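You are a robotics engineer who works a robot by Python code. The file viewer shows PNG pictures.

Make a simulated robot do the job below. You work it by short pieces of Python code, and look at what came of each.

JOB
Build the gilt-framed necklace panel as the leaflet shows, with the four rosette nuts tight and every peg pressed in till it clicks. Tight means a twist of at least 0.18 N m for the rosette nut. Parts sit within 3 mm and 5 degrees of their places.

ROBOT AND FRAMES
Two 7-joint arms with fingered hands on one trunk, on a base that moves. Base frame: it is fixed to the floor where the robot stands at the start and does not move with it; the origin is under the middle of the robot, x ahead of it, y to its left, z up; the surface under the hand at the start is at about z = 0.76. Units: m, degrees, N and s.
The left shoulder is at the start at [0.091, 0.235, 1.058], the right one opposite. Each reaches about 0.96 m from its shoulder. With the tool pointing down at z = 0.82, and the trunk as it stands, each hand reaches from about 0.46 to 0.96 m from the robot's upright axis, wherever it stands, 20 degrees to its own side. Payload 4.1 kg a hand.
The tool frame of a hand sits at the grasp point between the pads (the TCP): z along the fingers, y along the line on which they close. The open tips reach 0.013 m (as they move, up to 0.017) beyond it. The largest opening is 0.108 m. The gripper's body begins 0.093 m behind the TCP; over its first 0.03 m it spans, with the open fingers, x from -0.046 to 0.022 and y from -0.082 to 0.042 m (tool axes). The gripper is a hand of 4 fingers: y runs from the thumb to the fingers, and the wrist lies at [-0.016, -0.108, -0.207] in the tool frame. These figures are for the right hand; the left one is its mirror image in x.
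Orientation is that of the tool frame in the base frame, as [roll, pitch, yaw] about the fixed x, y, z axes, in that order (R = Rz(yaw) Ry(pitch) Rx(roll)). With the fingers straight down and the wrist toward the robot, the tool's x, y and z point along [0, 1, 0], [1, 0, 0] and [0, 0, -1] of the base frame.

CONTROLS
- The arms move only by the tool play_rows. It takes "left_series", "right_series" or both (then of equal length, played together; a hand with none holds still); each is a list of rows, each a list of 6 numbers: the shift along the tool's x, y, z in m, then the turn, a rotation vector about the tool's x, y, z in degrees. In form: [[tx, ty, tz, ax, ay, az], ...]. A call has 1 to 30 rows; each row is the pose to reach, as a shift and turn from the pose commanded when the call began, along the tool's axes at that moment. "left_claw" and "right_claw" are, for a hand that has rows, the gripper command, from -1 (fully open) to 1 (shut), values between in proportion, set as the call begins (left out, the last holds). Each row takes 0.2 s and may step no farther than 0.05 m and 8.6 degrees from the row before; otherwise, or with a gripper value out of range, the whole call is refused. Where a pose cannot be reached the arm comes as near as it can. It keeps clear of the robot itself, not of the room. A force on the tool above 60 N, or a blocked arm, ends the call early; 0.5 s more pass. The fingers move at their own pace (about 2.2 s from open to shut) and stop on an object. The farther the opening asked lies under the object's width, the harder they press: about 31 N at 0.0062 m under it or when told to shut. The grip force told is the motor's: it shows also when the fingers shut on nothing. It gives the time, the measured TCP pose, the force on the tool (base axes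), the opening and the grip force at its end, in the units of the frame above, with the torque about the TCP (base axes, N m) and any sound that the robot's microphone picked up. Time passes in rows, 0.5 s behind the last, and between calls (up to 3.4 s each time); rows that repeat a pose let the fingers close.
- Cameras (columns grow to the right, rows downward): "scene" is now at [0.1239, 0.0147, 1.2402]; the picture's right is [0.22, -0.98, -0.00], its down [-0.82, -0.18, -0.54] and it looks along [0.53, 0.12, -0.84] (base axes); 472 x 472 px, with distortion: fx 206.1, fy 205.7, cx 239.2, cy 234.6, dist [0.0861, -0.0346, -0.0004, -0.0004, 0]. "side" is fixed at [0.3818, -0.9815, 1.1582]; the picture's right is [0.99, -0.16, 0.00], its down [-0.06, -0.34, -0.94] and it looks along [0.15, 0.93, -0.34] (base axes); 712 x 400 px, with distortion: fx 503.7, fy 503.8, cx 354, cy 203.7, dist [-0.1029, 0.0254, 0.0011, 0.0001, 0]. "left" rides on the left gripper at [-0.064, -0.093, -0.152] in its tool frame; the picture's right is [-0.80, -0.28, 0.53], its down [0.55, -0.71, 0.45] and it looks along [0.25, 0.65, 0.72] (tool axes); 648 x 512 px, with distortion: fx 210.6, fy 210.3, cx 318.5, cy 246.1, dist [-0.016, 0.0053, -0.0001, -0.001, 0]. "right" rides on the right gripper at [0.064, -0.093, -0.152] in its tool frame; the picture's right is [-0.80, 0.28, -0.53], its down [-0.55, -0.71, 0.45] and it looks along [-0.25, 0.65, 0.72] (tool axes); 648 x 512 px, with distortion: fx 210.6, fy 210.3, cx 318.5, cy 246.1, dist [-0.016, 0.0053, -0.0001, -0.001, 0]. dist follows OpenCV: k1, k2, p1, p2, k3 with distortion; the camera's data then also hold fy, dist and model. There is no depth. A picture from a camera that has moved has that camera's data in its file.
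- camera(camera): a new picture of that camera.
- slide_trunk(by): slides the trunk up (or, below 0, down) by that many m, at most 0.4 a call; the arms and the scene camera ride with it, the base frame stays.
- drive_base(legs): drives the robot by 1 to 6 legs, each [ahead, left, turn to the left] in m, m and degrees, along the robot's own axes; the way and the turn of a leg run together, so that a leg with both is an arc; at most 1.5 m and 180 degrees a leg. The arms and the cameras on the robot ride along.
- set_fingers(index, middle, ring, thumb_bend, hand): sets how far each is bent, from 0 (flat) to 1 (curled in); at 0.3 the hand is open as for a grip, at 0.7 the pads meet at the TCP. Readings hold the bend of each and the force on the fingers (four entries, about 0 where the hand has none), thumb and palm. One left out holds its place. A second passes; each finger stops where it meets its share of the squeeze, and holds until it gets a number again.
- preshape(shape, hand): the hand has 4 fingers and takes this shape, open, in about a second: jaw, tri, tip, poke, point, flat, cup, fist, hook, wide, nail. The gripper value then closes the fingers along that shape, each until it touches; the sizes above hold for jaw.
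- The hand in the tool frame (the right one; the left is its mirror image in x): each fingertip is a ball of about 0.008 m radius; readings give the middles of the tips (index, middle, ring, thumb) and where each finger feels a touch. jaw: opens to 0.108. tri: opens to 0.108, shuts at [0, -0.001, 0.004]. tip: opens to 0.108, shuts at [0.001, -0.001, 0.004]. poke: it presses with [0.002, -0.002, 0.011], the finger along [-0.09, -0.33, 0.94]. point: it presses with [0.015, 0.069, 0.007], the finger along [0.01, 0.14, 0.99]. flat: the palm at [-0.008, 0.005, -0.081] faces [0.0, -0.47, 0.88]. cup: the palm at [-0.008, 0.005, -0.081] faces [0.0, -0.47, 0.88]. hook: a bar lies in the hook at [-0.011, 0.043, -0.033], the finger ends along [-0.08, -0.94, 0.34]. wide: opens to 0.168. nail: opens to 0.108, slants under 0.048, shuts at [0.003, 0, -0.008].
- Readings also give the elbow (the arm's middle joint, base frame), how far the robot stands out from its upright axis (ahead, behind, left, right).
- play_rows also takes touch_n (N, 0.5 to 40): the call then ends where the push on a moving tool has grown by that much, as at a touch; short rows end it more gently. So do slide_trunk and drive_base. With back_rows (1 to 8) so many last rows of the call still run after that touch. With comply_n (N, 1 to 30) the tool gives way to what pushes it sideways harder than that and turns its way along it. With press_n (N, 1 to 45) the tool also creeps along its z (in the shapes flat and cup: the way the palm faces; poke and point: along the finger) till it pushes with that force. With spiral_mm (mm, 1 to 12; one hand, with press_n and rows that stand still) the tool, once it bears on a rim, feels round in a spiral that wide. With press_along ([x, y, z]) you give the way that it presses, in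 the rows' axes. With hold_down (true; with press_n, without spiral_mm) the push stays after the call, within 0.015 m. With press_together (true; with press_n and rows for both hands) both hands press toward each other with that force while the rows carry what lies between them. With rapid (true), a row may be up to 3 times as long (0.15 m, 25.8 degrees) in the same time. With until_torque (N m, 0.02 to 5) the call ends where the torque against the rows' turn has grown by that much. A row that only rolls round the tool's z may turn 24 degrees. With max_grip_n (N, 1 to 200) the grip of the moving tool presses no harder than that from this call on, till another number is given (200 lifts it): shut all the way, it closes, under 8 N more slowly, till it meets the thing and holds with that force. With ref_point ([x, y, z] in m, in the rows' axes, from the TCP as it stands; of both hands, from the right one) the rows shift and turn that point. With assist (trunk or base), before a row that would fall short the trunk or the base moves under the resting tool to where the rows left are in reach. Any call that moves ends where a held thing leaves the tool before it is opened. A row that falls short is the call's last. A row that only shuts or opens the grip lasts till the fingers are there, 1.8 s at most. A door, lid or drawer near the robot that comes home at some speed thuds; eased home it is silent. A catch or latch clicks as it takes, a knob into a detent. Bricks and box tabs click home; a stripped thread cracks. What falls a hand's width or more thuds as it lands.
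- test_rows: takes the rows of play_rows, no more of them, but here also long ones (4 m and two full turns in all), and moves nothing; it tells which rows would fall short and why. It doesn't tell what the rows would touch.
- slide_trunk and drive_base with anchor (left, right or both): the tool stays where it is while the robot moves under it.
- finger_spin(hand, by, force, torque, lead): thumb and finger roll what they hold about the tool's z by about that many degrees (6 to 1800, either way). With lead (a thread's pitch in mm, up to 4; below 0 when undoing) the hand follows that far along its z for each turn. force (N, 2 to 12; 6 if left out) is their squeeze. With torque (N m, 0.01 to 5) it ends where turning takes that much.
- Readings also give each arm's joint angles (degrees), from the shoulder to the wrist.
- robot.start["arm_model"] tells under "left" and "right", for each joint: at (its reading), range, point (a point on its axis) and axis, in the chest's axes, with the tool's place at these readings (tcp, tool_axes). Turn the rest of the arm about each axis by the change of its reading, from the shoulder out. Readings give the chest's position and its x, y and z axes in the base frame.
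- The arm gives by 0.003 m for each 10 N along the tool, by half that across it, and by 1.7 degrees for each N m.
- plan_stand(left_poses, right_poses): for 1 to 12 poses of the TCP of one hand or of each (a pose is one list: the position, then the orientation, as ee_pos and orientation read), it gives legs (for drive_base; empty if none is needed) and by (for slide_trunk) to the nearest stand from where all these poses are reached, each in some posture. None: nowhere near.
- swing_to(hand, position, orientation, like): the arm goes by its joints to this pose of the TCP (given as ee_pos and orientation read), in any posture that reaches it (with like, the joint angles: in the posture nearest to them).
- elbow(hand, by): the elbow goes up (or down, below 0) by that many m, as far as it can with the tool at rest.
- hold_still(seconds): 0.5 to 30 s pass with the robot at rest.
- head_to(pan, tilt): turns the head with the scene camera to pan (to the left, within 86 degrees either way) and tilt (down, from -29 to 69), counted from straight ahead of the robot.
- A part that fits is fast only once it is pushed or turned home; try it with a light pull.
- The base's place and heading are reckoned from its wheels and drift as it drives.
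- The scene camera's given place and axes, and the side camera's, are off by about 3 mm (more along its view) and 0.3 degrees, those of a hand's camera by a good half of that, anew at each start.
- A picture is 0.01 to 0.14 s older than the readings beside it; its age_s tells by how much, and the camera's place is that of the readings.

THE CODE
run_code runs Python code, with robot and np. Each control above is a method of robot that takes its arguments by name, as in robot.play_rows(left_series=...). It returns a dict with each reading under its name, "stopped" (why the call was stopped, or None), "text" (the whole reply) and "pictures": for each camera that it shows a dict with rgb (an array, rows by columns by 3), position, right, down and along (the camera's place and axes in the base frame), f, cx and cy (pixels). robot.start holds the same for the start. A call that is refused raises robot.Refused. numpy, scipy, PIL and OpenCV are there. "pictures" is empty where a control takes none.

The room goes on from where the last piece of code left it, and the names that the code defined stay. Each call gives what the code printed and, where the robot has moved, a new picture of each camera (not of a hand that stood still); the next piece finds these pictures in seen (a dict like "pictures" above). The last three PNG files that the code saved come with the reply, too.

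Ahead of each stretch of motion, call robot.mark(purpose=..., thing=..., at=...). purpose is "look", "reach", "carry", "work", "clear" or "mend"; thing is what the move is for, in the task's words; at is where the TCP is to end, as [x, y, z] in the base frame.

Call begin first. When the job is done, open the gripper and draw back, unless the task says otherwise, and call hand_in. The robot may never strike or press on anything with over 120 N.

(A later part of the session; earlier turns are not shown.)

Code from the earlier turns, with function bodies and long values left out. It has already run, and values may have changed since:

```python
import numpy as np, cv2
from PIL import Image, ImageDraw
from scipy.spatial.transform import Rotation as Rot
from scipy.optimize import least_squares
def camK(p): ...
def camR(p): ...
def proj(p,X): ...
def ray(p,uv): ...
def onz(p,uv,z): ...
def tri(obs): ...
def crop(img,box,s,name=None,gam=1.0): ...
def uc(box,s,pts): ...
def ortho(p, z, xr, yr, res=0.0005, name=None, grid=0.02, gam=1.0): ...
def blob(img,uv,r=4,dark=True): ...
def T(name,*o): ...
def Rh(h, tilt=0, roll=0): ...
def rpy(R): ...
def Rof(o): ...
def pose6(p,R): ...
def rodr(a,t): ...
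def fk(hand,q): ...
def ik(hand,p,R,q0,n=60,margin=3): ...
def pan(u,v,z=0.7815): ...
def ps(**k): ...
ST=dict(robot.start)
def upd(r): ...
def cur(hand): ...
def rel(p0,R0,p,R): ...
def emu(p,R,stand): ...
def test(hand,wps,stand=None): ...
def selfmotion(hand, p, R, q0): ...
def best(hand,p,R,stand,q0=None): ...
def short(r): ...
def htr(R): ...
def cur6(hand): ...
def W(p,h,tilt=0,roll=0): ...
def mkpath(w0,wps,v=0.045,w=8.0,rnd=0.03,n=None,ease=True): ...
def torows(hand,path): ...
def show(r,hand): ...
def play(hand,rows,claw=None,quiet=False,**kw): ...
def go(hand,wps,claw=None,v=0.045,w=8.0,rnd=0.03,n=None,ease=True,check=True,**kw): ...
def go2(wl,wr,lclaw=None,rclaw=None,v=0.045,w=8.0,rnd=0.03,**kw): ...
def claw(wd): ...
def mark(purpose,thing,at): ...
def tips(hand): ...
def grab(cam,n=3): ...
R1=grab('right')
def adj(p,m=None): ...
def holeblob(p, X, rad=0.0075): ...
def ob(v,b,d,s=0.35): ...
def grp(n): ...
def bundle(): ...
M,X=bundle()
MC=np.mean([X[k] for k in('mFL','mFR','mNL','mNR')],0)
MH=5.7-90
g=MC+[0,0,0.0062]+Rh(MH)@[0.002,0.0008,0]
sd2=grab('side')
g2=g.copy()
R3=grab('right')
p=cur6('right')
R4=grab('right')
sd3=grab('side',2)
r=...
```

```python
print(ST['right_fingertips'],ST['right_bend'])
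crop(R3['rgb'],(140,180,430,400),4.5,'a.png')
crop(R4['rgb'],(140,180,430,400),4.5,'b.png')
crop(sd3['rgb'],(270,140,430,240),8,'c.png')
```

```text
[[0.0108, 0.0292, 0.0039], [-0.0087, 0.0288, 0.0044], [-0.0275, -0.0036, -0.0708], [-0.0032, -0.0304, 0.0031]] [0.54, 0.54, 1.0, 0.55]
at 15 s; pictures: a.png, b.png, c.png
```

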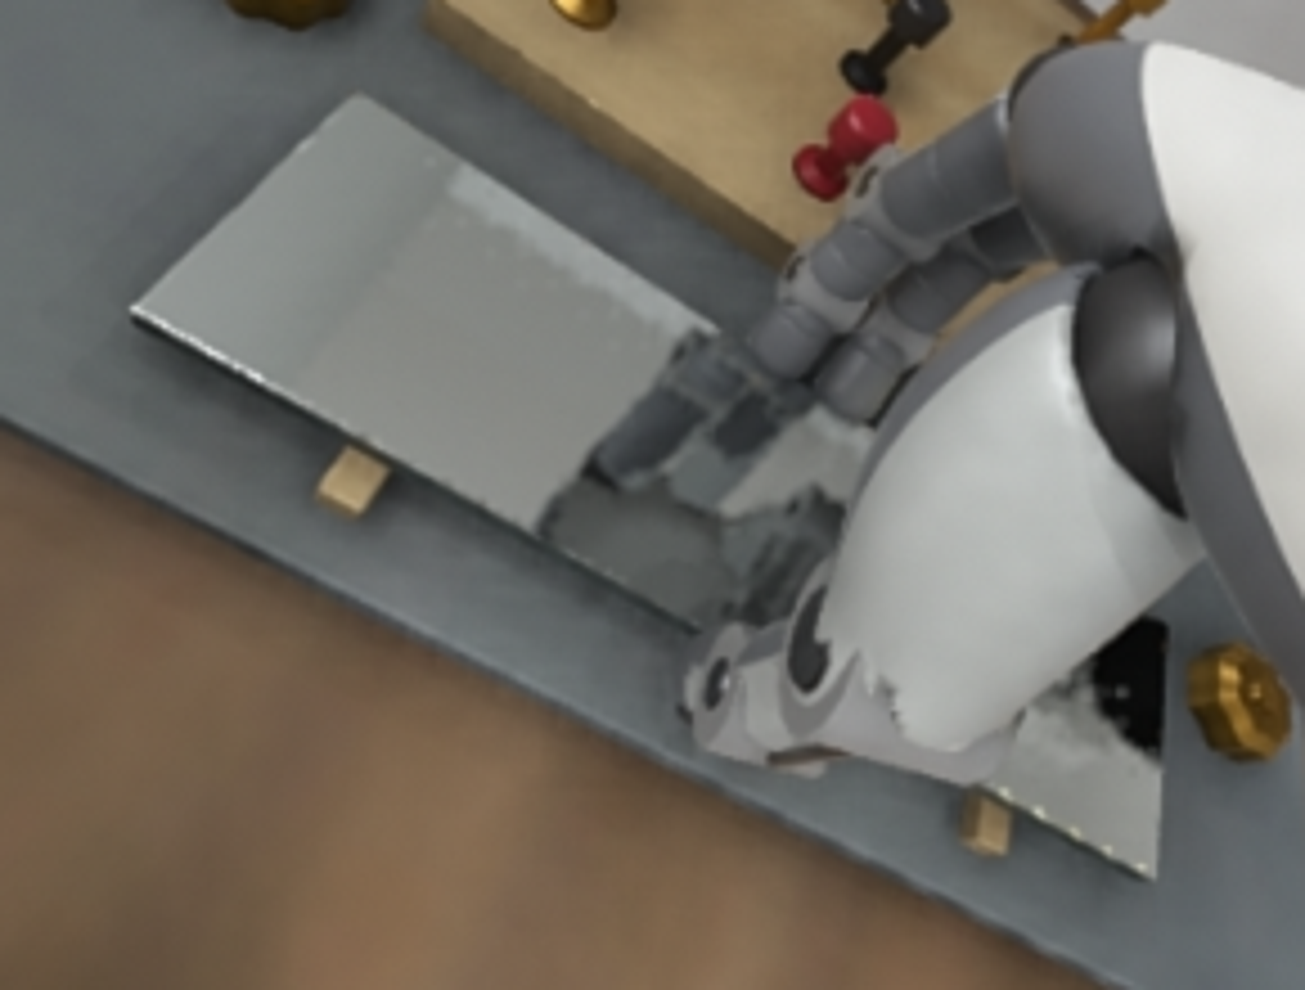

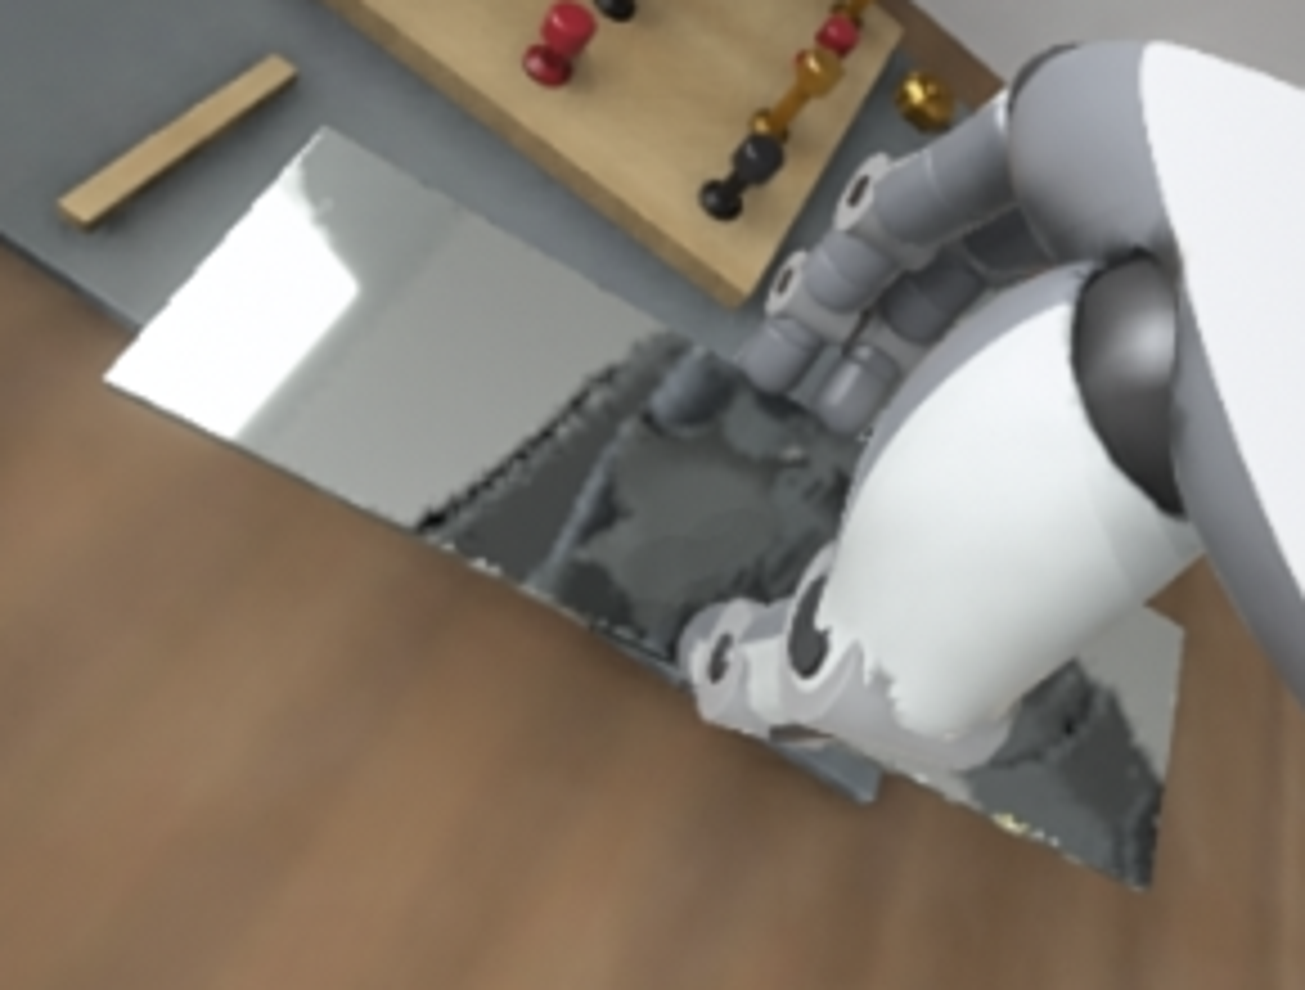

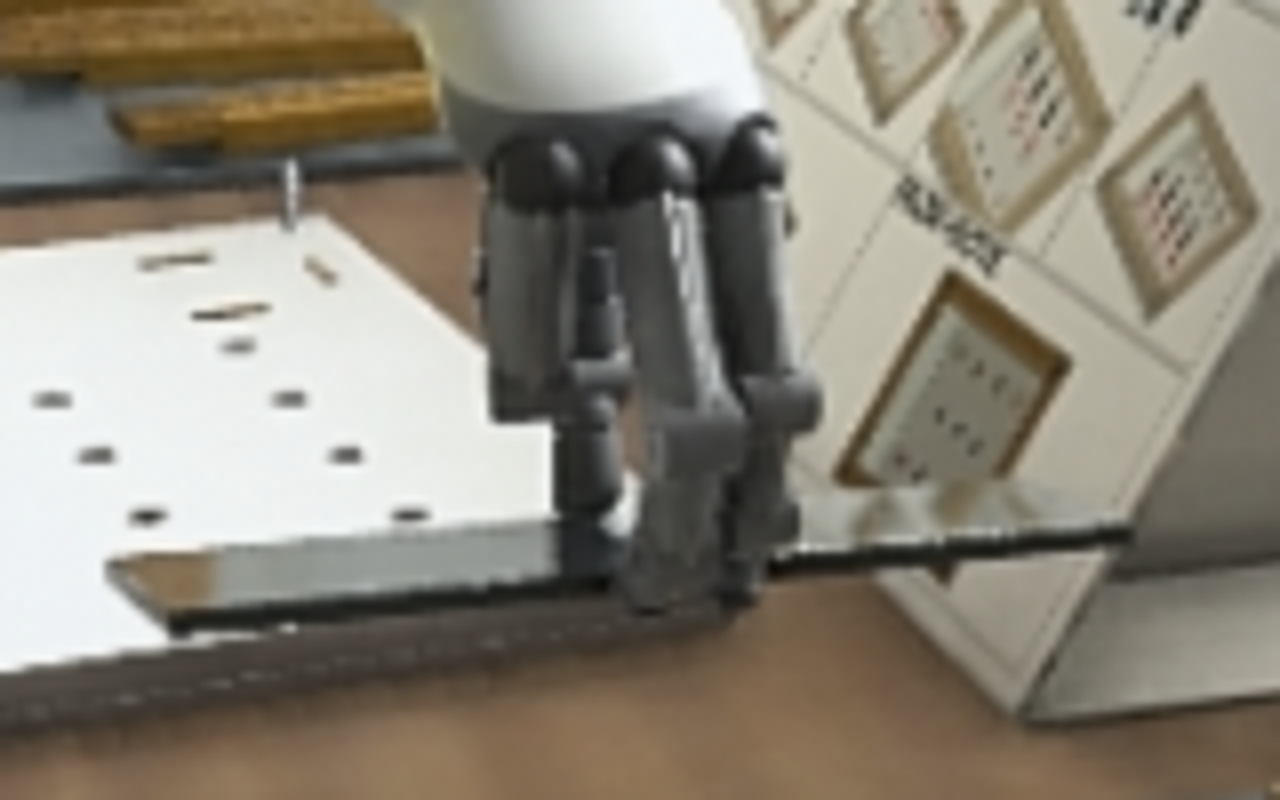

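```python
ML,MW=0.220,0.057
def fitrect(obs,x0,L=ML,Wd=MW):
    # corners in the tool frame; obs: (view, sx, sy, uv)
    def P(x,sx,sy): return x[:3]+Rot.from_rotvec(x[3:6]).apply([sx*L/2,sy*Wd/2,0])
    def res(x): return np.concatenate([proj(adj(v),tc+Rt@P(x,sx,sy))-uv for v,tc,Rt,sx,sy,uv in obs])
    s=least_squares(res,x0,x_scale=1e-3); return s.x,s.fun
b=((140,180),4.5); tc,Rt=R4['tcp'],R4['Rt']
o=[(R4,tc,Rt,1,-1,uc(*b,(104,377))),(R4,tc,Rt,1,1,uc(*b,(323,126))),(R4,tc,Rt,-1,1,uc(*b,(1184,628))),(R4,tc,Rt,-1,-1,uc(*b,(1150,886)))]
b2=((270,140),8)
o+=[(sd3,tc,Rt,-1,-1,uc(*b2,(107,560))),(sd3,tc,Rt,-1,1,uc(*b2,(172,614))),(sd3,tc,Rt,1,1,uc(*b2,(1133,522)))]
x,f=fitrect(o,np.array([0,0,0.005,0,0,0.])); print(x[:3],np.degrees(x[3:]),f)
print('thumb edge',x[:3]+Rot.from_rotvec(x[3:]).apply([-0.007,-MW/2,0]),'finger edge',x[:3]+Rot.from_rotvec(x[3:]).apply([0,MW/2,0]))
tc,Rt=R3['tcp'],R3['Rt']
o=[(R3,tc,Rt,1,-1,uc(*b,(132,308))),(R3,tc,Rt,1,1,uc(*b,(359,92))),(R3,tc,Rt,-1,1,uc(*b,(1168,625))),(R3,tc,Rt,-1,-1,uc(*b,(1157,876)))]
x3,f=fitrect(o,np.array([0,0,0.005,0,0,0.])); print(x3[:3],np.degrees(x3[3:]),f)
print(short(test('right',[(pan(0,-.1,.85),Rh(-77.2)),(pan(0,.113,.85),Rh(-77.2)),(pan(0,.113,.79),Rh(-77.2))])))
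print(best('right',pan(0,.113,.79),Rh(-77.2),(0,0,0,0.17),q0=[81,32,-109,74,-105,83,-30]))
```

```text
[-0.0025 -0.0039  0.0073] [-8.5079 -2.7067 -1.5887] [ 0.0155 -0.3332 -0.2331  0.2004 -0.2455 -0.3332 -0.2973 -0.053  -0.5659 -0.1626 -0.6307 -0.4515 -0.4461  0.0085]
thumb edge [-0.0103 -0.032   0.0111] finger edge [-0.0016  0.0242  0.0031]
[-0.0021  0.0009  0.0039] [-0.3952  0.2025 -0.2548] [ 0.4582  0.0339 -0.5852 -0.1998  0.0077  0.0715  0.0076  0.1148]
{'right hand would fall short': "row 2, 3 (row 2: the arm would meet the robot's body; short by 0.041 m and 0.0 degrees; no clear posture reaches the last pose from here; it does with the base 0.071 m ahead and 0.071 to the left; it does with the tool turned by [15.0, 3.0, 0.0] degrees about the base axes; with assist the robot looks for a place from which the rows are in reach)"}
(np.float64(-5.968073006393205), array([  75.2085,  -28.9681,  -79.2133,   39.8077, -123.4131,  113.356 ,  -20.4297]), np.float64(1.0880610143797727))
at 15 s; pictures: scene, side
```

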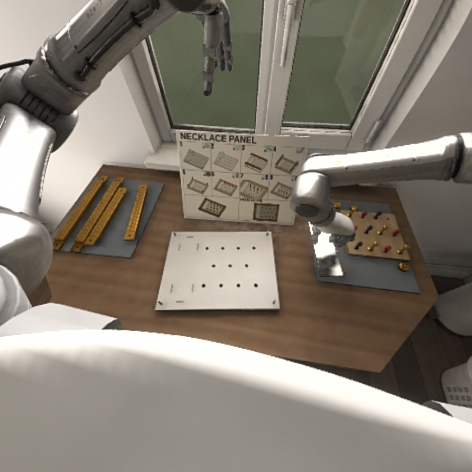

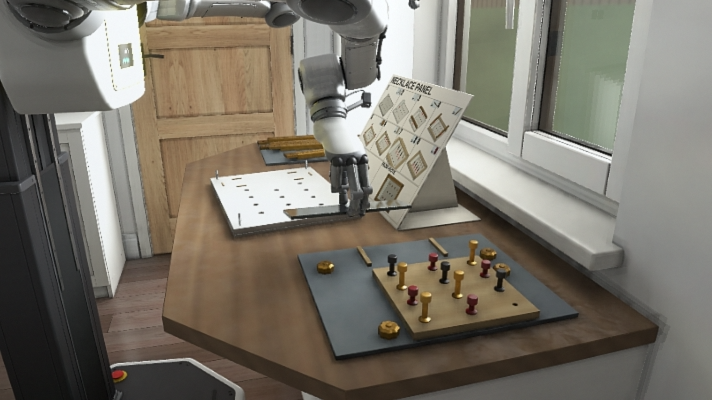

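```python
def toolfor(pobj,Robj,x):
    Rt=Robj@Rot.from_rotvec(x[3:6]).as_matrix().T
    return np.r_[np.asarray(pobj)-Rt@x[:3],htr(Rt)]
wt=toolfor(MC+[0,0,0.001],Rh(MH),x); print(wt)
mark('mend','mirror',wt)
r=go('right',[wt+[0,0,0.03,0,0,0],wt+[0,0,0.004,0,0,0]],v=0.03,rnd=0.02)
print(r.get('right_touch'))
R5=grab('right',2)
e=wt-cur6('right'); print(e)
r=go('right',[wt-[0,0,0.001,0,0,0]],n=2)
print(r.get('right_touch'))
crop(grab('right',2)['rgb'],(140,180,430,400),4.5,'a.png')
```

```text
[  0.6018  -0.2058   0.7883 -85.8919   8.5444   2.5882]
t=17.1 right pose [  0.6022  -0.2053   0.7923 -86.1216   8.495    2.4088] F [0.0, -0.7, -1.8] T [-0.01, 0.02, 0.01] w 0.0425 grip 12.4 stopped: None
    {'right_touch': [[0.0108, 0.0233, 0.0038], [-0.0089, 0.0242, 0.0039], None, [-0.0092, -0.0327, 0.0131]], "right joints allow a turn about the tool's z of": [230.0, -220.0]}
[[0.0108, 0.0233, 0.0038], [-0.0089, 0.0242, 0.0039], None, [-0.0092, -0.0327, 0.0131]]
[-0.0004 -0.0005 -0.004   0.2297  0.0494  0.1794]
t=18.1 right pose [  0.5999  -0.2068   0.7869 -85.812    8.5945   2.5094] F [-0.2, 0.6, 0.8] T [-0.07, 0.0, 0.01] w 0.0427 grip 11.8 stopped: None
    {'right_touch': [[0.0094, 0.0242, 0.0057], [-0.0102, 0.024, 0.0051], None, [-0.0091, -0.0336, 0.0124]], "right joints allow a turn about the tool's z of": [230.0, -220.0]}
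[[0.0094, 0.0242, 0.0057], [-0.0102, 0.024, 0.0051], None, [-0.0091, -0.0336, 0.0124]]
at 18 s; pictures: scene, right, side, a.png
```

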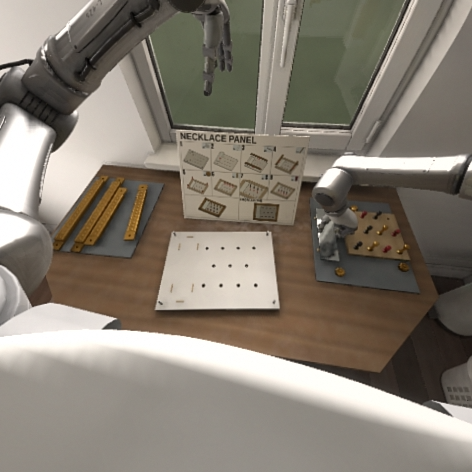

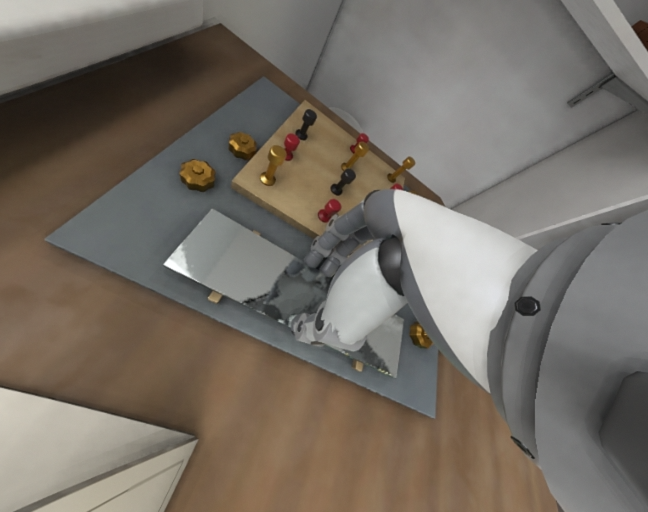

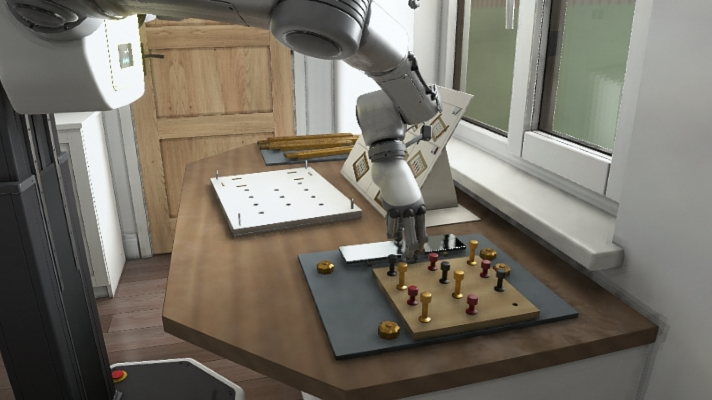

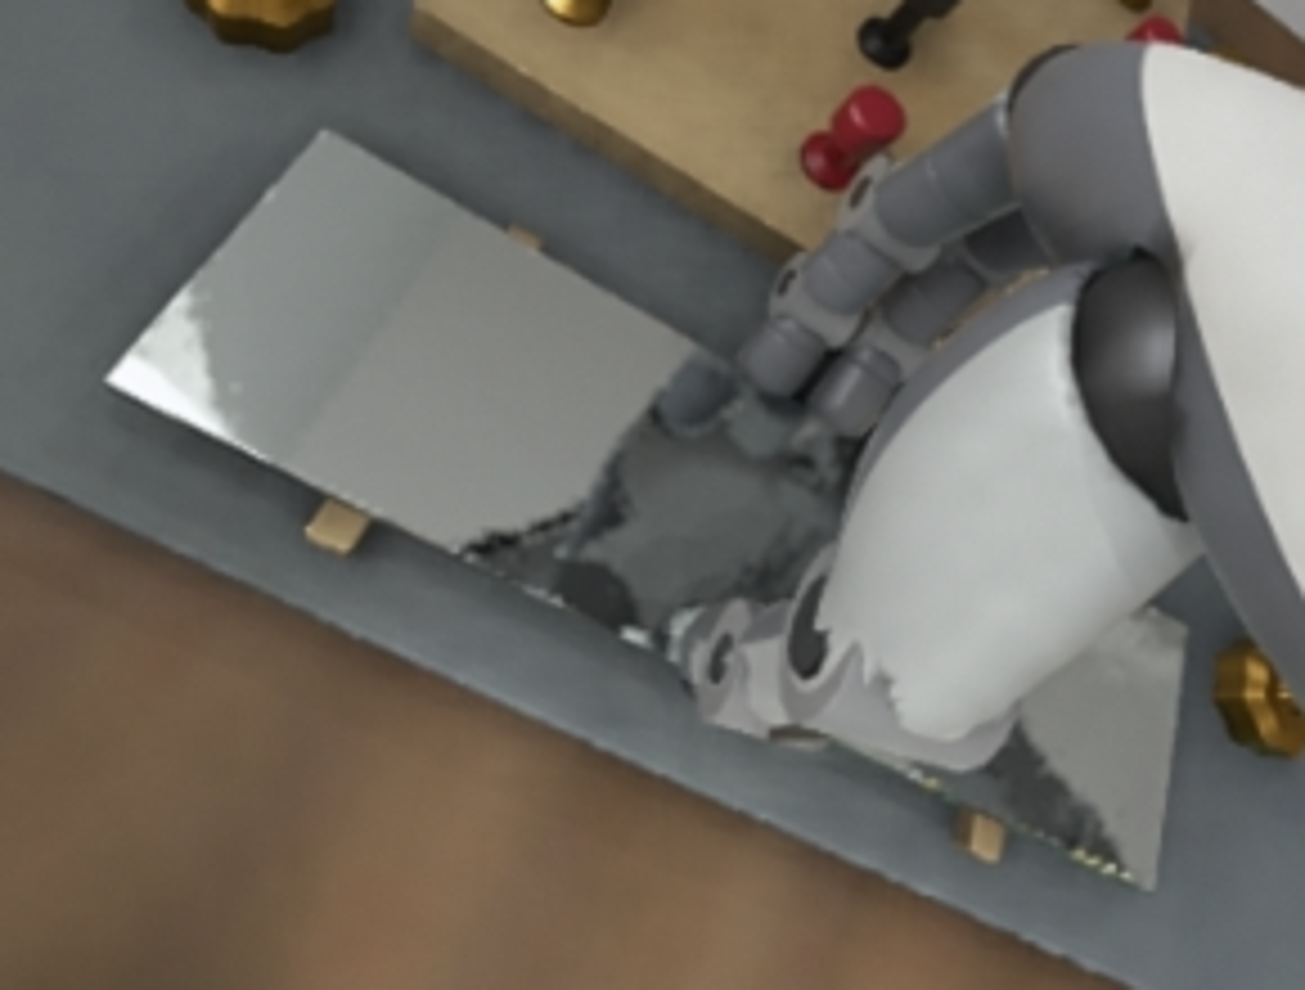

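```python
p=cur6('right')
mcen=cur('right')[0]+cur('right')[1]@x[:3]; print(mcen)
g3=np.r_[mcen[:2],0.7812]+Rh(MH)@[0.002,0.0008,0]
mark('mend','mirror',g3)
path=np.array([p,p,p]+list(mkpath(p,[W(g3,MH)],n=4)))
r=play('right',torows('right',path),claw=claw(0.068))
print(r['right_fingertips'],r.get('right_touch'))
r=play('right',[[0]*6],claw=1,max_grip_n=10)
print(r['right_fingertips'],r['right_finger forces'])
R6=grab('right',2)
crop(R6['rgb'],(140,180,430,400),4.5,'a.png')
```

```text
[ 0.5974 -0.202   0.7802]
t=21.0 right pose [  0.6005  -0.2031   0.7813 -84.2995   0.3      0.2   ] F [0.0, -0.2, 1.0] T [-0.02, -0.01, -0.02] w 0.0695 grip 0.1 stopped: None
    {'right_touch': [None, [-0.013, 0.0435, 0.0131], None, None], "right joints allow a turn about the tool's z of": [230.0, -200.0]}
[[0.009, 0.0408, 0.0037], [-0.0085, 0.0425, 0.0036], [-0.0272, -0.0083, -0.06], [-0.0033, -0.0413, 0.0032]] [None, [-0.013, 0.0435, 0.0131], None, None]
t=22.3 right pose [  0.6004  -0.2026   0.7812 -84.2995   0.3      0.2   ] F [-0.9, 0.3, -0.2] T [0.01, -0.02, -0.01] w 0.0543 grip 10.1 stopped: None
    {'left_mean force': [0.05, 0.02, 0.17], 'right_mean force': [0.01, -0.12, 0.61], 'right_touch': [[0.0086, 0.0255, 0.0034], [-0.0105, 0.0246, 0.0037], None, [-0.0046, -0.0328, 0.0032]], "right joints allow a turn about the tool's z of": [230.0, -200.0]}
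[[0.0093, 0.0311, 0.0053], [-0.01, 0.031, 0.0039], [-0.0272, -0.0083, -0.06], [-0.0037, -0.0402, 0.0032]] [1.5, 1.5, 0.0, 0.2, 3.2, 0.1]
at 22 s; pictures: scene, right, side, a.png
```

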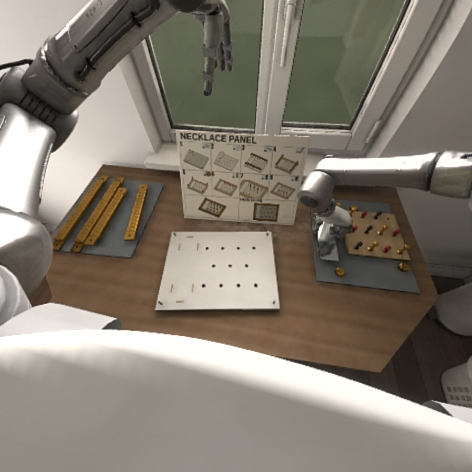

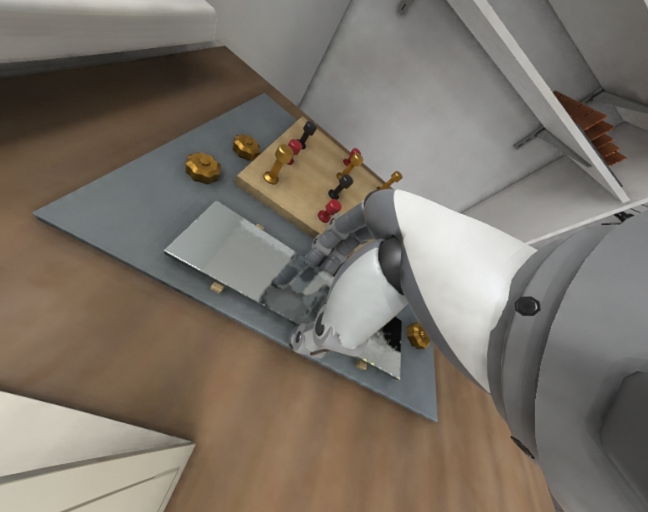

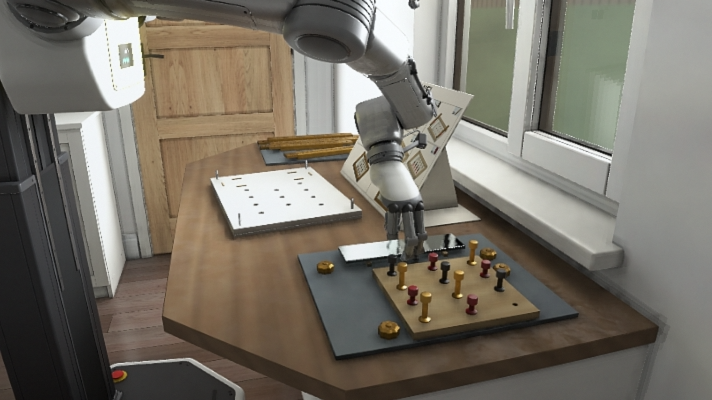

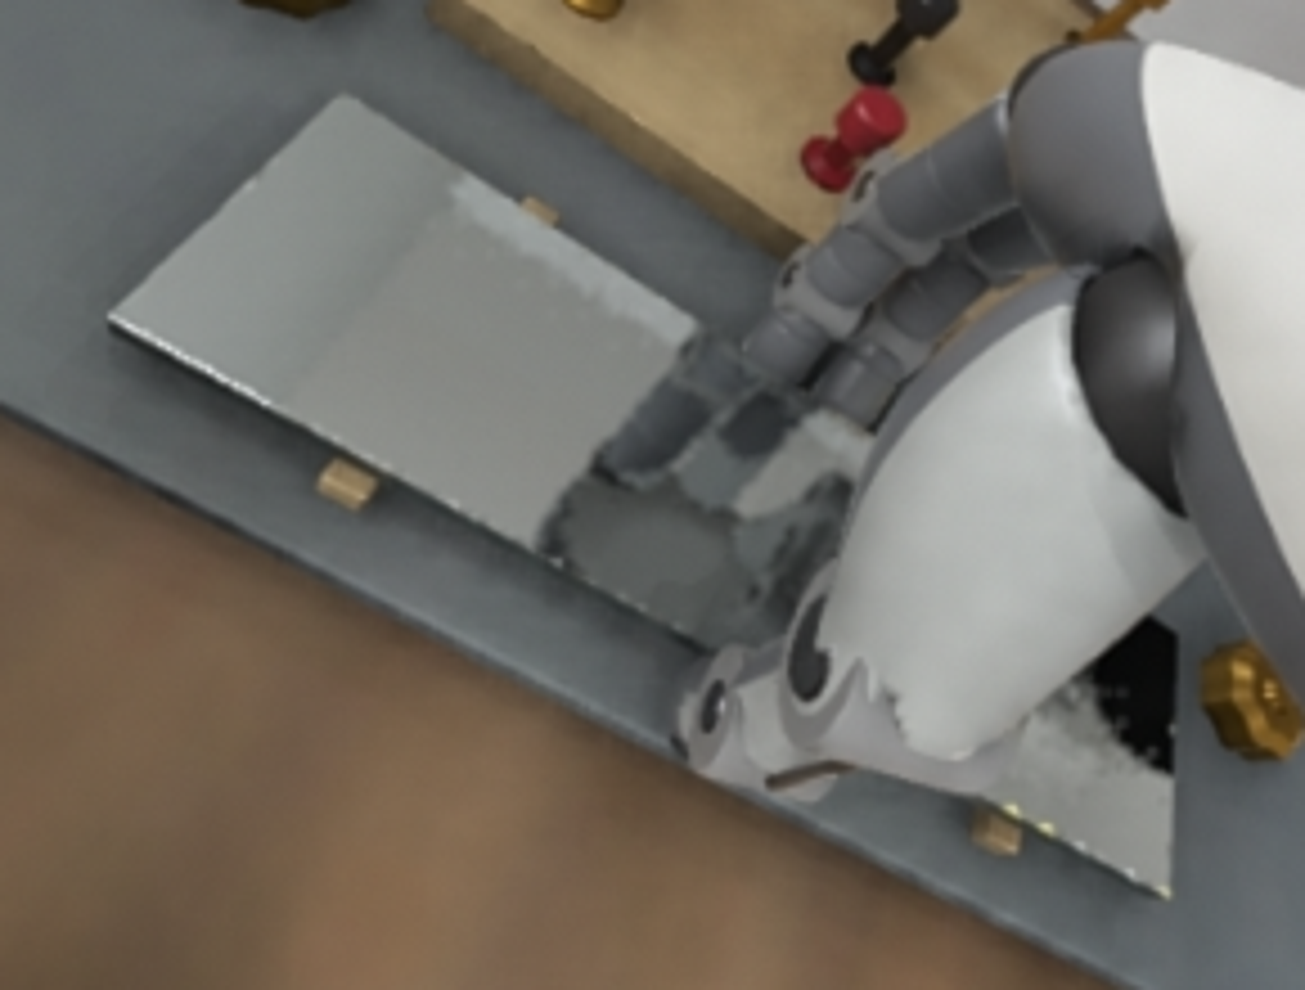

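```python
p=cur6('right')
mark('carry','mirror',[0.36,0.09,0.845])
r=go('right',[W(p[:3]+[0,0,0.045],p[3]),W([0.51,-0.17,0.845],-80)],v=0.03,rnd=0.025)
print(r['right_fingertips'],r['right_finger forces'])
R4=grab('right'); sd3=grab('side',2)
if r['stopped'] is None and r['right_width']>0.050:
    r=upd(robot.drive_base(legs=[[-0.15,0.26,0]])); show(r,'right'); show(r,'left'); print(r['robot x, y, heading'])
```

```text
t=24.0 right pose [  0.5097  -0.168    0.8464 -79.8002  -0.2      0.1   ] F [-0.5, -0.6, -1.6] T [0.02, -0.02, 0.0] w 0.0518 grip 10.3 stopped: None
    {'right_touch': [[0.0095, 0.0254, 0.0044], [-0.0089, 0.0257, 0.0036], None, [-0.0045, -0.0328, 0.0033]], "right joints allow a turn about the tool's z of": [220.0, -200.0]}
[[0.0101, 0.0312, 0.0045], [-0.0097, 0.0313, 0.0037], [-0.0275, -0.0055, -0.071], [-0.0036, -0.0381, 0.0027]] [4.8, 4.8, 0.2, 0.1, 9.7, 0.0]
t=26.6 right pose [  0.3632   0.0835   0.8464 -79.9997  -0.3     -0.1   ] F [-0.3, -0.4, -0.8] T [0.03, -0.02, -0.01] w 0.0509 grip 10.4 stopped: None
    {'right_touch': [[0.0104, 0.0254, 0.0035], [-0.0089, 0.0259, 0.0052], None, [-0.0034, -0.0332, 0.0037]]}
t=26.6 left pose [ 0.5051  0.429   1.1991 -0.2     0.2    -0.    ] F [-0.1, -0.1, 0.7] T [-0.03, -0.02, 0.0] w 0.1076 grip 0.0 stopped: None
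    {'right_touch': [[0.0104, 0.0254, 0.0035], [-0.0089, 0.0259, 0.0052], None, [-0.0034, -0.0332, 0.0037]]}
[-0.1478, 0.2571, -0.4]
at 27 s; pictures: scene, right, left, side
```

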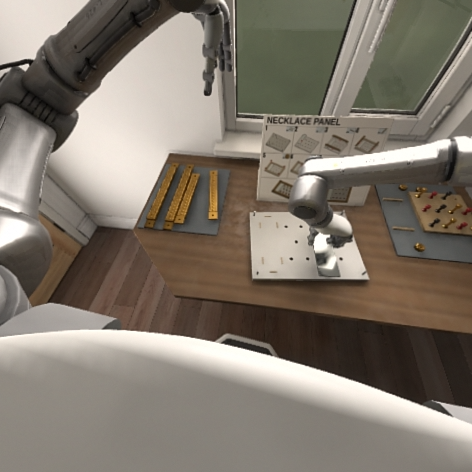

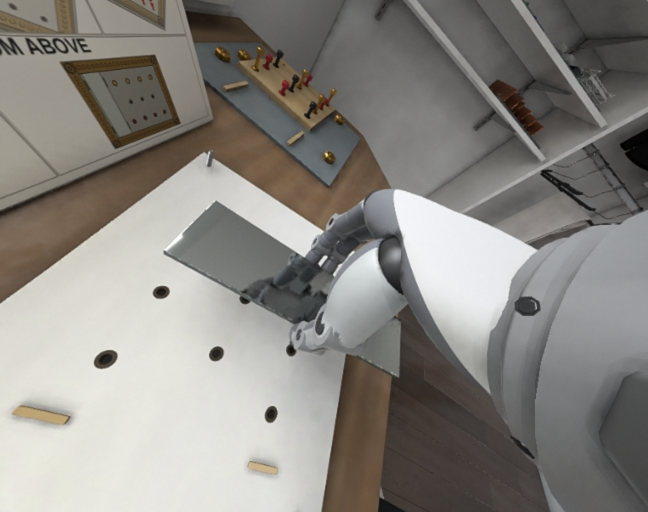

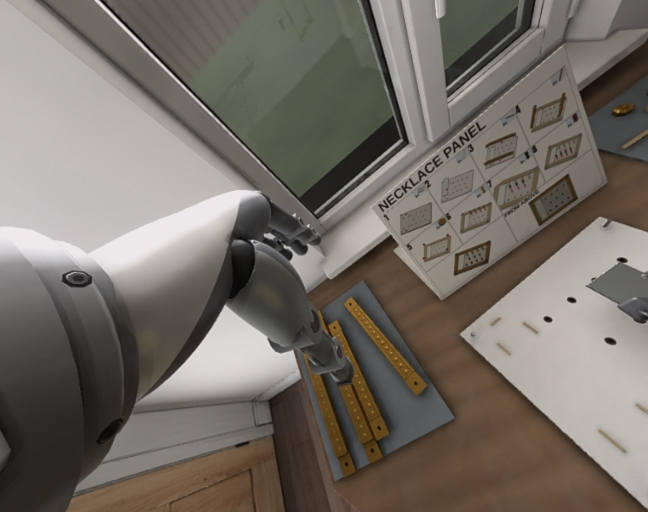

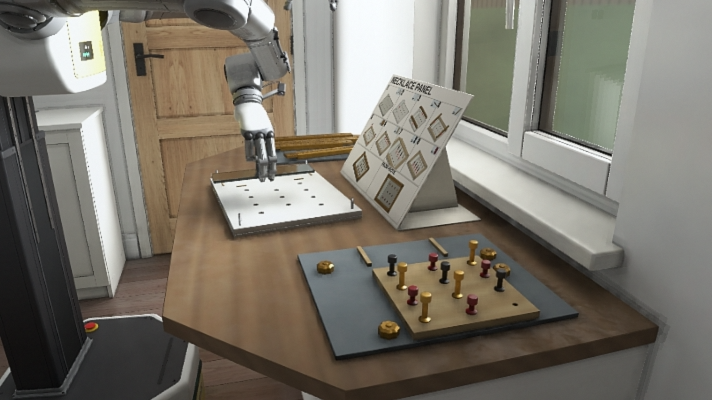

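```python
r=upd(robot.camera(camera='scene')); print([k for k in r if k!='pictures'][:8])
B0={c:grab(c,3) for c in ['scene','left','right','side']}
ortho(adj(B0['right']),0.7797,(0.20,0.58),(-0.06,0.30),0.00035,'a.png')
ortho(adj(B0['left']),0.7797,(0.20,0.58),(0.05,0.40),0.00035,'b.png')
crop(B0['right']['rgb'],(140,180,430,400),4.5,'c.png')
```

```text
['stopped', 'text', 'taken']
at 27 s; pictures: a.png, b.png, c.png
```

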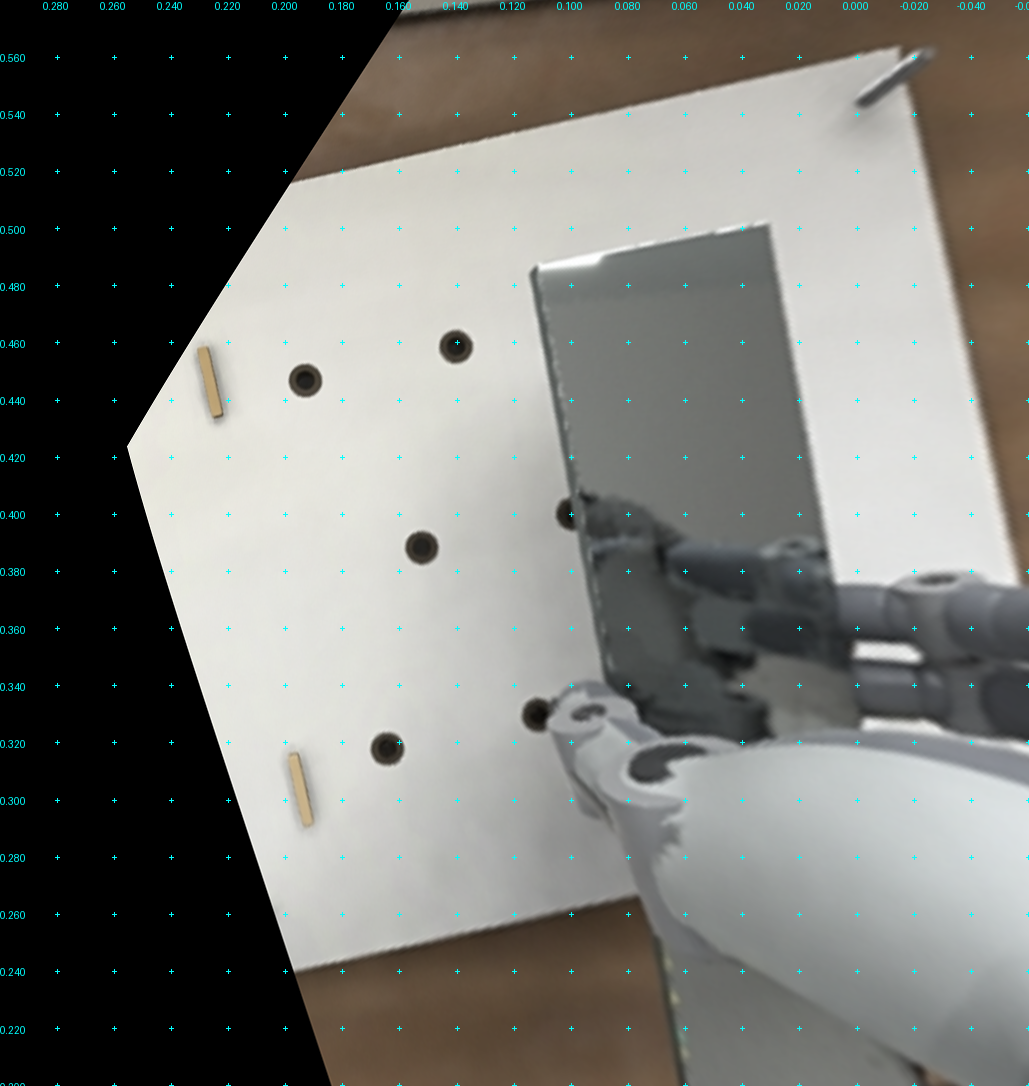

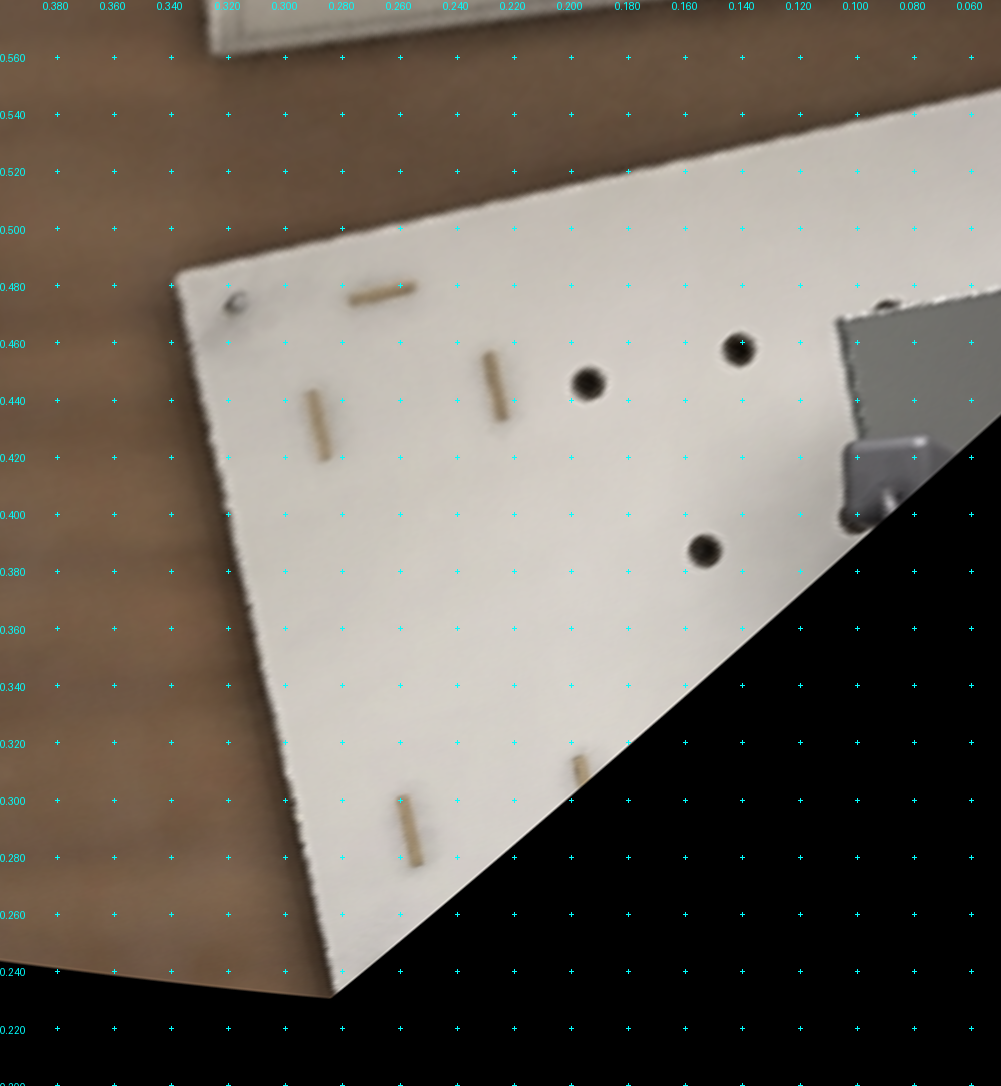

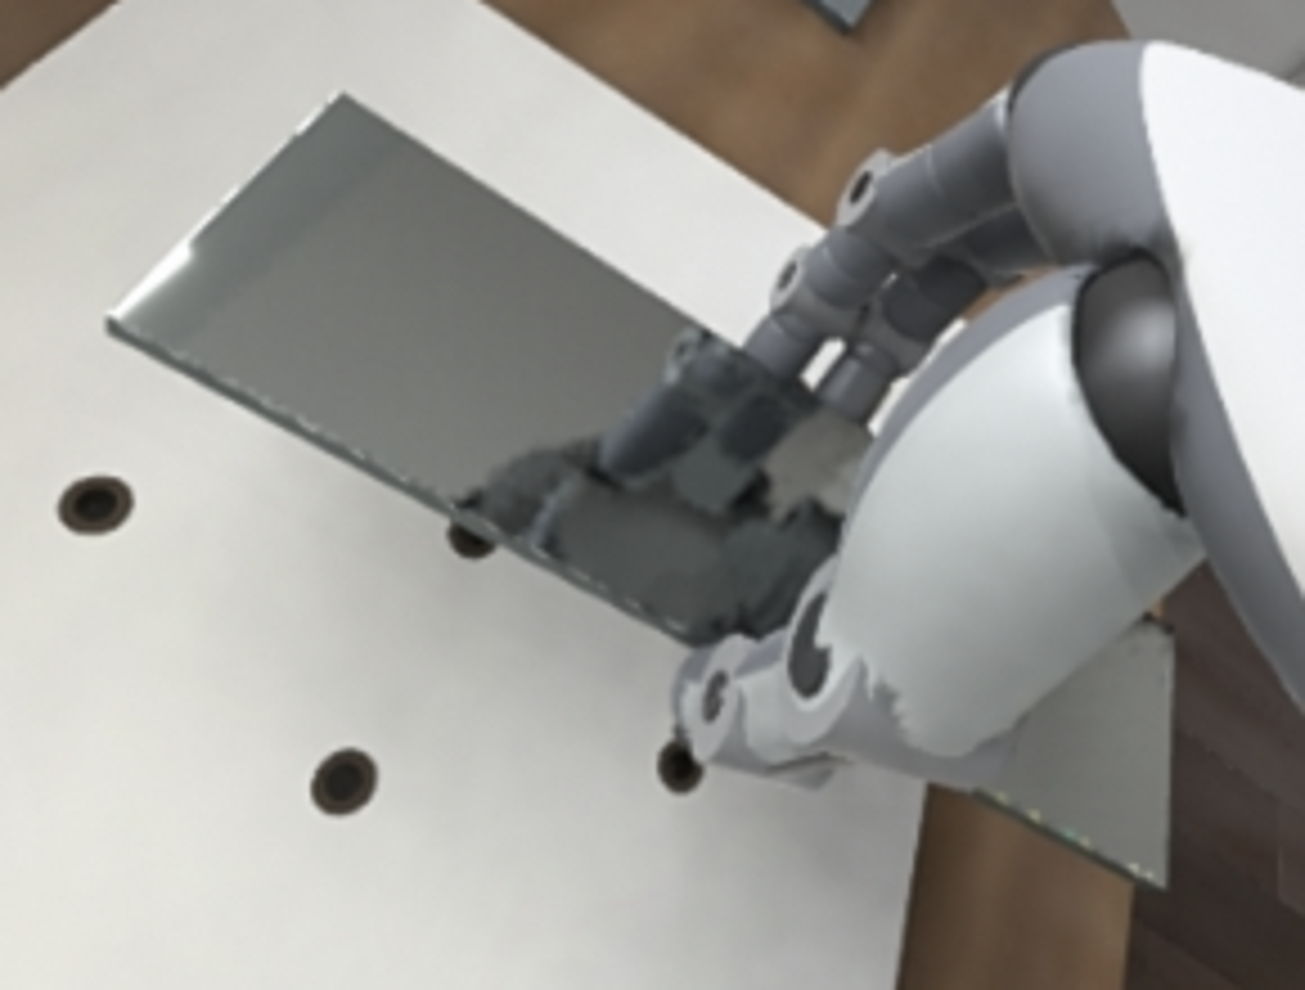

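```python
lib6=r'''
ZP=0.7797
HUV=np.array([(0.066,0.048),(0.066,-0.006),(0.066,-0.060),(0.066,-0.114),(0,0.021),(0,-0.033),(0,-0.087),(-0.066,0.048),(-0.066,-0.006),(-0.066,-0.060),(-0.066,-0.114)])
PAN=np.array([0.3932,0.1315,12.7])
def pan(u,v,z=None,P=None):
    P=PAN if P is None else P; a=np.radians(P[2])
    return np.array([P[0]+u*np.cos(a)-v*np.sin(a),P[1]+u*np.sin(a)+v*np.cos(a),ZP if z is None else z])
def topan(Xw,P=None):
    P=PAN if P is None else P; a=np.radians(P[2]); d=np.asarray(Xw)[...,:2]-P[:2]
    return np.stack([d[...,0]*np.cos(a)+d[...,1]*np.sin(a),-d[...,0]*np.sin(a)+d[...,1]*np.cos(a)],-1)
def holes(p,ids,P=None,rad=0.008):
    q=adj(p); out={}
    for i in ids:
        uv=holeblob(q,pan(*HUV[i],P=P),rad)
        if uv is not None: out[i]=uv
    return out
def fitpan(p,hs,P=None,verbose=True):
    q=adj(p); Xs={i:onz(q,uv,ZP) for i,uv in hs.items()}
    s=least_squares(lambda P:np.concatenate([(pan(*HUV[i],P=P)-Xs[i])[:2] for i in Xs])*1e3,PAN if P is None else P,x_scale=[1e-3,1e-3,0.3])
    if verbose: print(p['cam'],s.x,list(Xs),'res mm',np.round(s.fun,2))
    return s.x
def portho(p,z,ur,vr,res=0.0002,name=None,P=None,grid=0.01,marks=(),gam=1.0):
    # view in the panel's frame: up = +u, left = +v
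    q=adj(p); us=np.arange(ur[1],ur[0],-res); vs=np.arange(vr[1],vr[0],-res)
    U,Vv=np.meshgrid(us,vs,indexing='ij'); P=PAN if P is None else P; a=np.radians(P[2])
    Pw=np.stack([P[0]+U*np.cos(a)-Vv*np.sin(a),P[1]+U*np.sin(a)+Vv*np.cos(a),0*U+z],-1)
    uv=proj(q,Pw).astype(np.float32); uv[((Pw-q['position'])@camR(q)[2])<0.01]=-10
    A=cv2.remap(np.ascontiguousarray(p['rgb']),uv[...,0],uv[...,1],cv2.INTER_CUBIC)
    if gam!=1: A=(255*(A/255.)**gam).astype(np.uint8)
    im=Image.fromarray(A); d=ImageDraw.Draw(im)
    f=lambda u,v:((vr[1]-v)/res,(ur[1]-u)/res)
    if grid:
        gu=np.arange(np.ceil(ur[0]/grid)*grid,ur[1],grid); gv=np.arange(np.ceil(vr[0]/grid)*grid,vr[1],grid)
        for u in gu:
            d.text((0,f(u,0)[1]-5),'%.0f'%(u*1e3),fill=(0,160,255))
            for v in gv:
                c,r=f(u,v); d.line([c-2,r,c+2,r],fill=(0,200,255)); d.line([c,r-2,c,r+2],fill=(0,200,255))
        for v in gv: d.text((f(0,v)[0]-8,0),'%.0f'%(v*1e3),fill=(0,160,255))
    for m in marks:
        c,r=f(m[0],m[1]); k=(m[2] if len(m)>2 else 0.0003)/res; d.ellipse([c-k,r-k,c+k,r+k],outline=(255,0,0))
    if name: im.save(name)
    return im
def hcat(ims,name):
    Wd=sum(i.width for i in ims)+6*(len(ims)-1); H=max(i.height for i in ims); o=Image.new('RGB',(Wd,H)); x=0
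    for i in ims: o.paste(i,(x,0)); x+=i.width+6
    o.save(name); return o
'''
open('lib6.py','w').write(lib6); exec(lib6)
hR=holes(B0['right'],[0,1,4,7]); PR=fitpan(B0['right'],hR)
hL=holes(B0['left'],[0,1,4]); PL=fitpan(B0['left'],hL)
hS=holes(B0['scene'],[0,4,7,8],rad=0.011); fitpan(B0['scene'],hS)
PAN[:]=PR
b=((140,180),4.5); v=B0['right']; tc,Rt=v['tcp'],v['Rt']
o=[(v,tc,Rt,1,-1,uc(*b,(107,314))),(v,tc,Rt,1,1,uc(*b,(343,92))),(v,tc,Rt,-1,1,uc(*b,(1174,626))),(v,tc,Rt,-1,-1,uc(*b,(1168,884)))]
xm,f=fitrect(o,np.array([0,0,0.002,0,0,0.])); print(xm[:3],np.degrees(xm[3:]),f)
wt=toolfor(pan(0,0.1118,ZP+0.025),Rh(PAN[2]-90),xm); print(wt)
mark('carry','mirror',wt-[0,0,0.012,0,0,0])
r=go('right',[wt+[0,-0.02,0.025,0,0,0],wt],v=0.035,rnd=0.02)
R7=grab('right'); L7=grab('left')
h7=holes(R7,[0,1,2,4,5,7]); P7=fitpan(R7,h7)
hcat([portho(R7,ZP+0.003,(-0.14,0.14),(0.03,0.19),0.00025,P=P7),portho(L7,ZP+0.003,(-0.14,0.14),(0.03,0.19),0.00025,P=PL)],'a.png')
crop(R7['rgb'],(100,160,440,430),4,'b.png')
```

```text
right [ 0.393   0.132  12.5839] [0, 1, 4, 7] res mm [-0.02 -0.01 -0.06 -0.01 -0.04  0.06  0.12 -0.04]
left [ 0.3919  0.1328 12.7307] [0, 1, 4] res mm [ 0.01  0.04 -0.09 -0.01  0.07 -0.03]
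scene [ 0.3934  0.1324 12.8727] [0, 4, 7, 8] res mm [ 0.34  0.08 -0.22  0.09 -0.09 -0.01 -0.03 -0.15]
[-0.0019 -0.0021  0.0008] [ 0.2576  0.1869 -0.653 ] [ 0.5545  0.0386 -0.7391 -0.2509  0.025   0.2109  0.0237  0.0477]
[  0.3709   0.2395   0.8055 -78.0691  -0.2586  -0.1854]
t=28.6 right pose [  0.3704   0.2406   0.8052 -77.9995  -0.3     -0.2   ] F [-0.1, 0.5, -1.4] T [0.01, 0.0, -0.01] w 0.0509 grip 10.0 stopped: None
    {'right_touch': [[0.0101, 0.0249, 0.0043], [-0.0087, 0.0246, 0.0055], None, [-0.004, -0.0322, 0.0029]], "right joints allow a turn about the tool's z of": [210.0, -230.0]}
right [ 0.392   0.1327 12.4454] [0, 1, 2, 5] res mm [ 0.05 -0.49 -0.34 -0.04 -0.4   0.3   0.69  0.23]
at 29 s; pictures: scene, right, side, a.png, b.png
```

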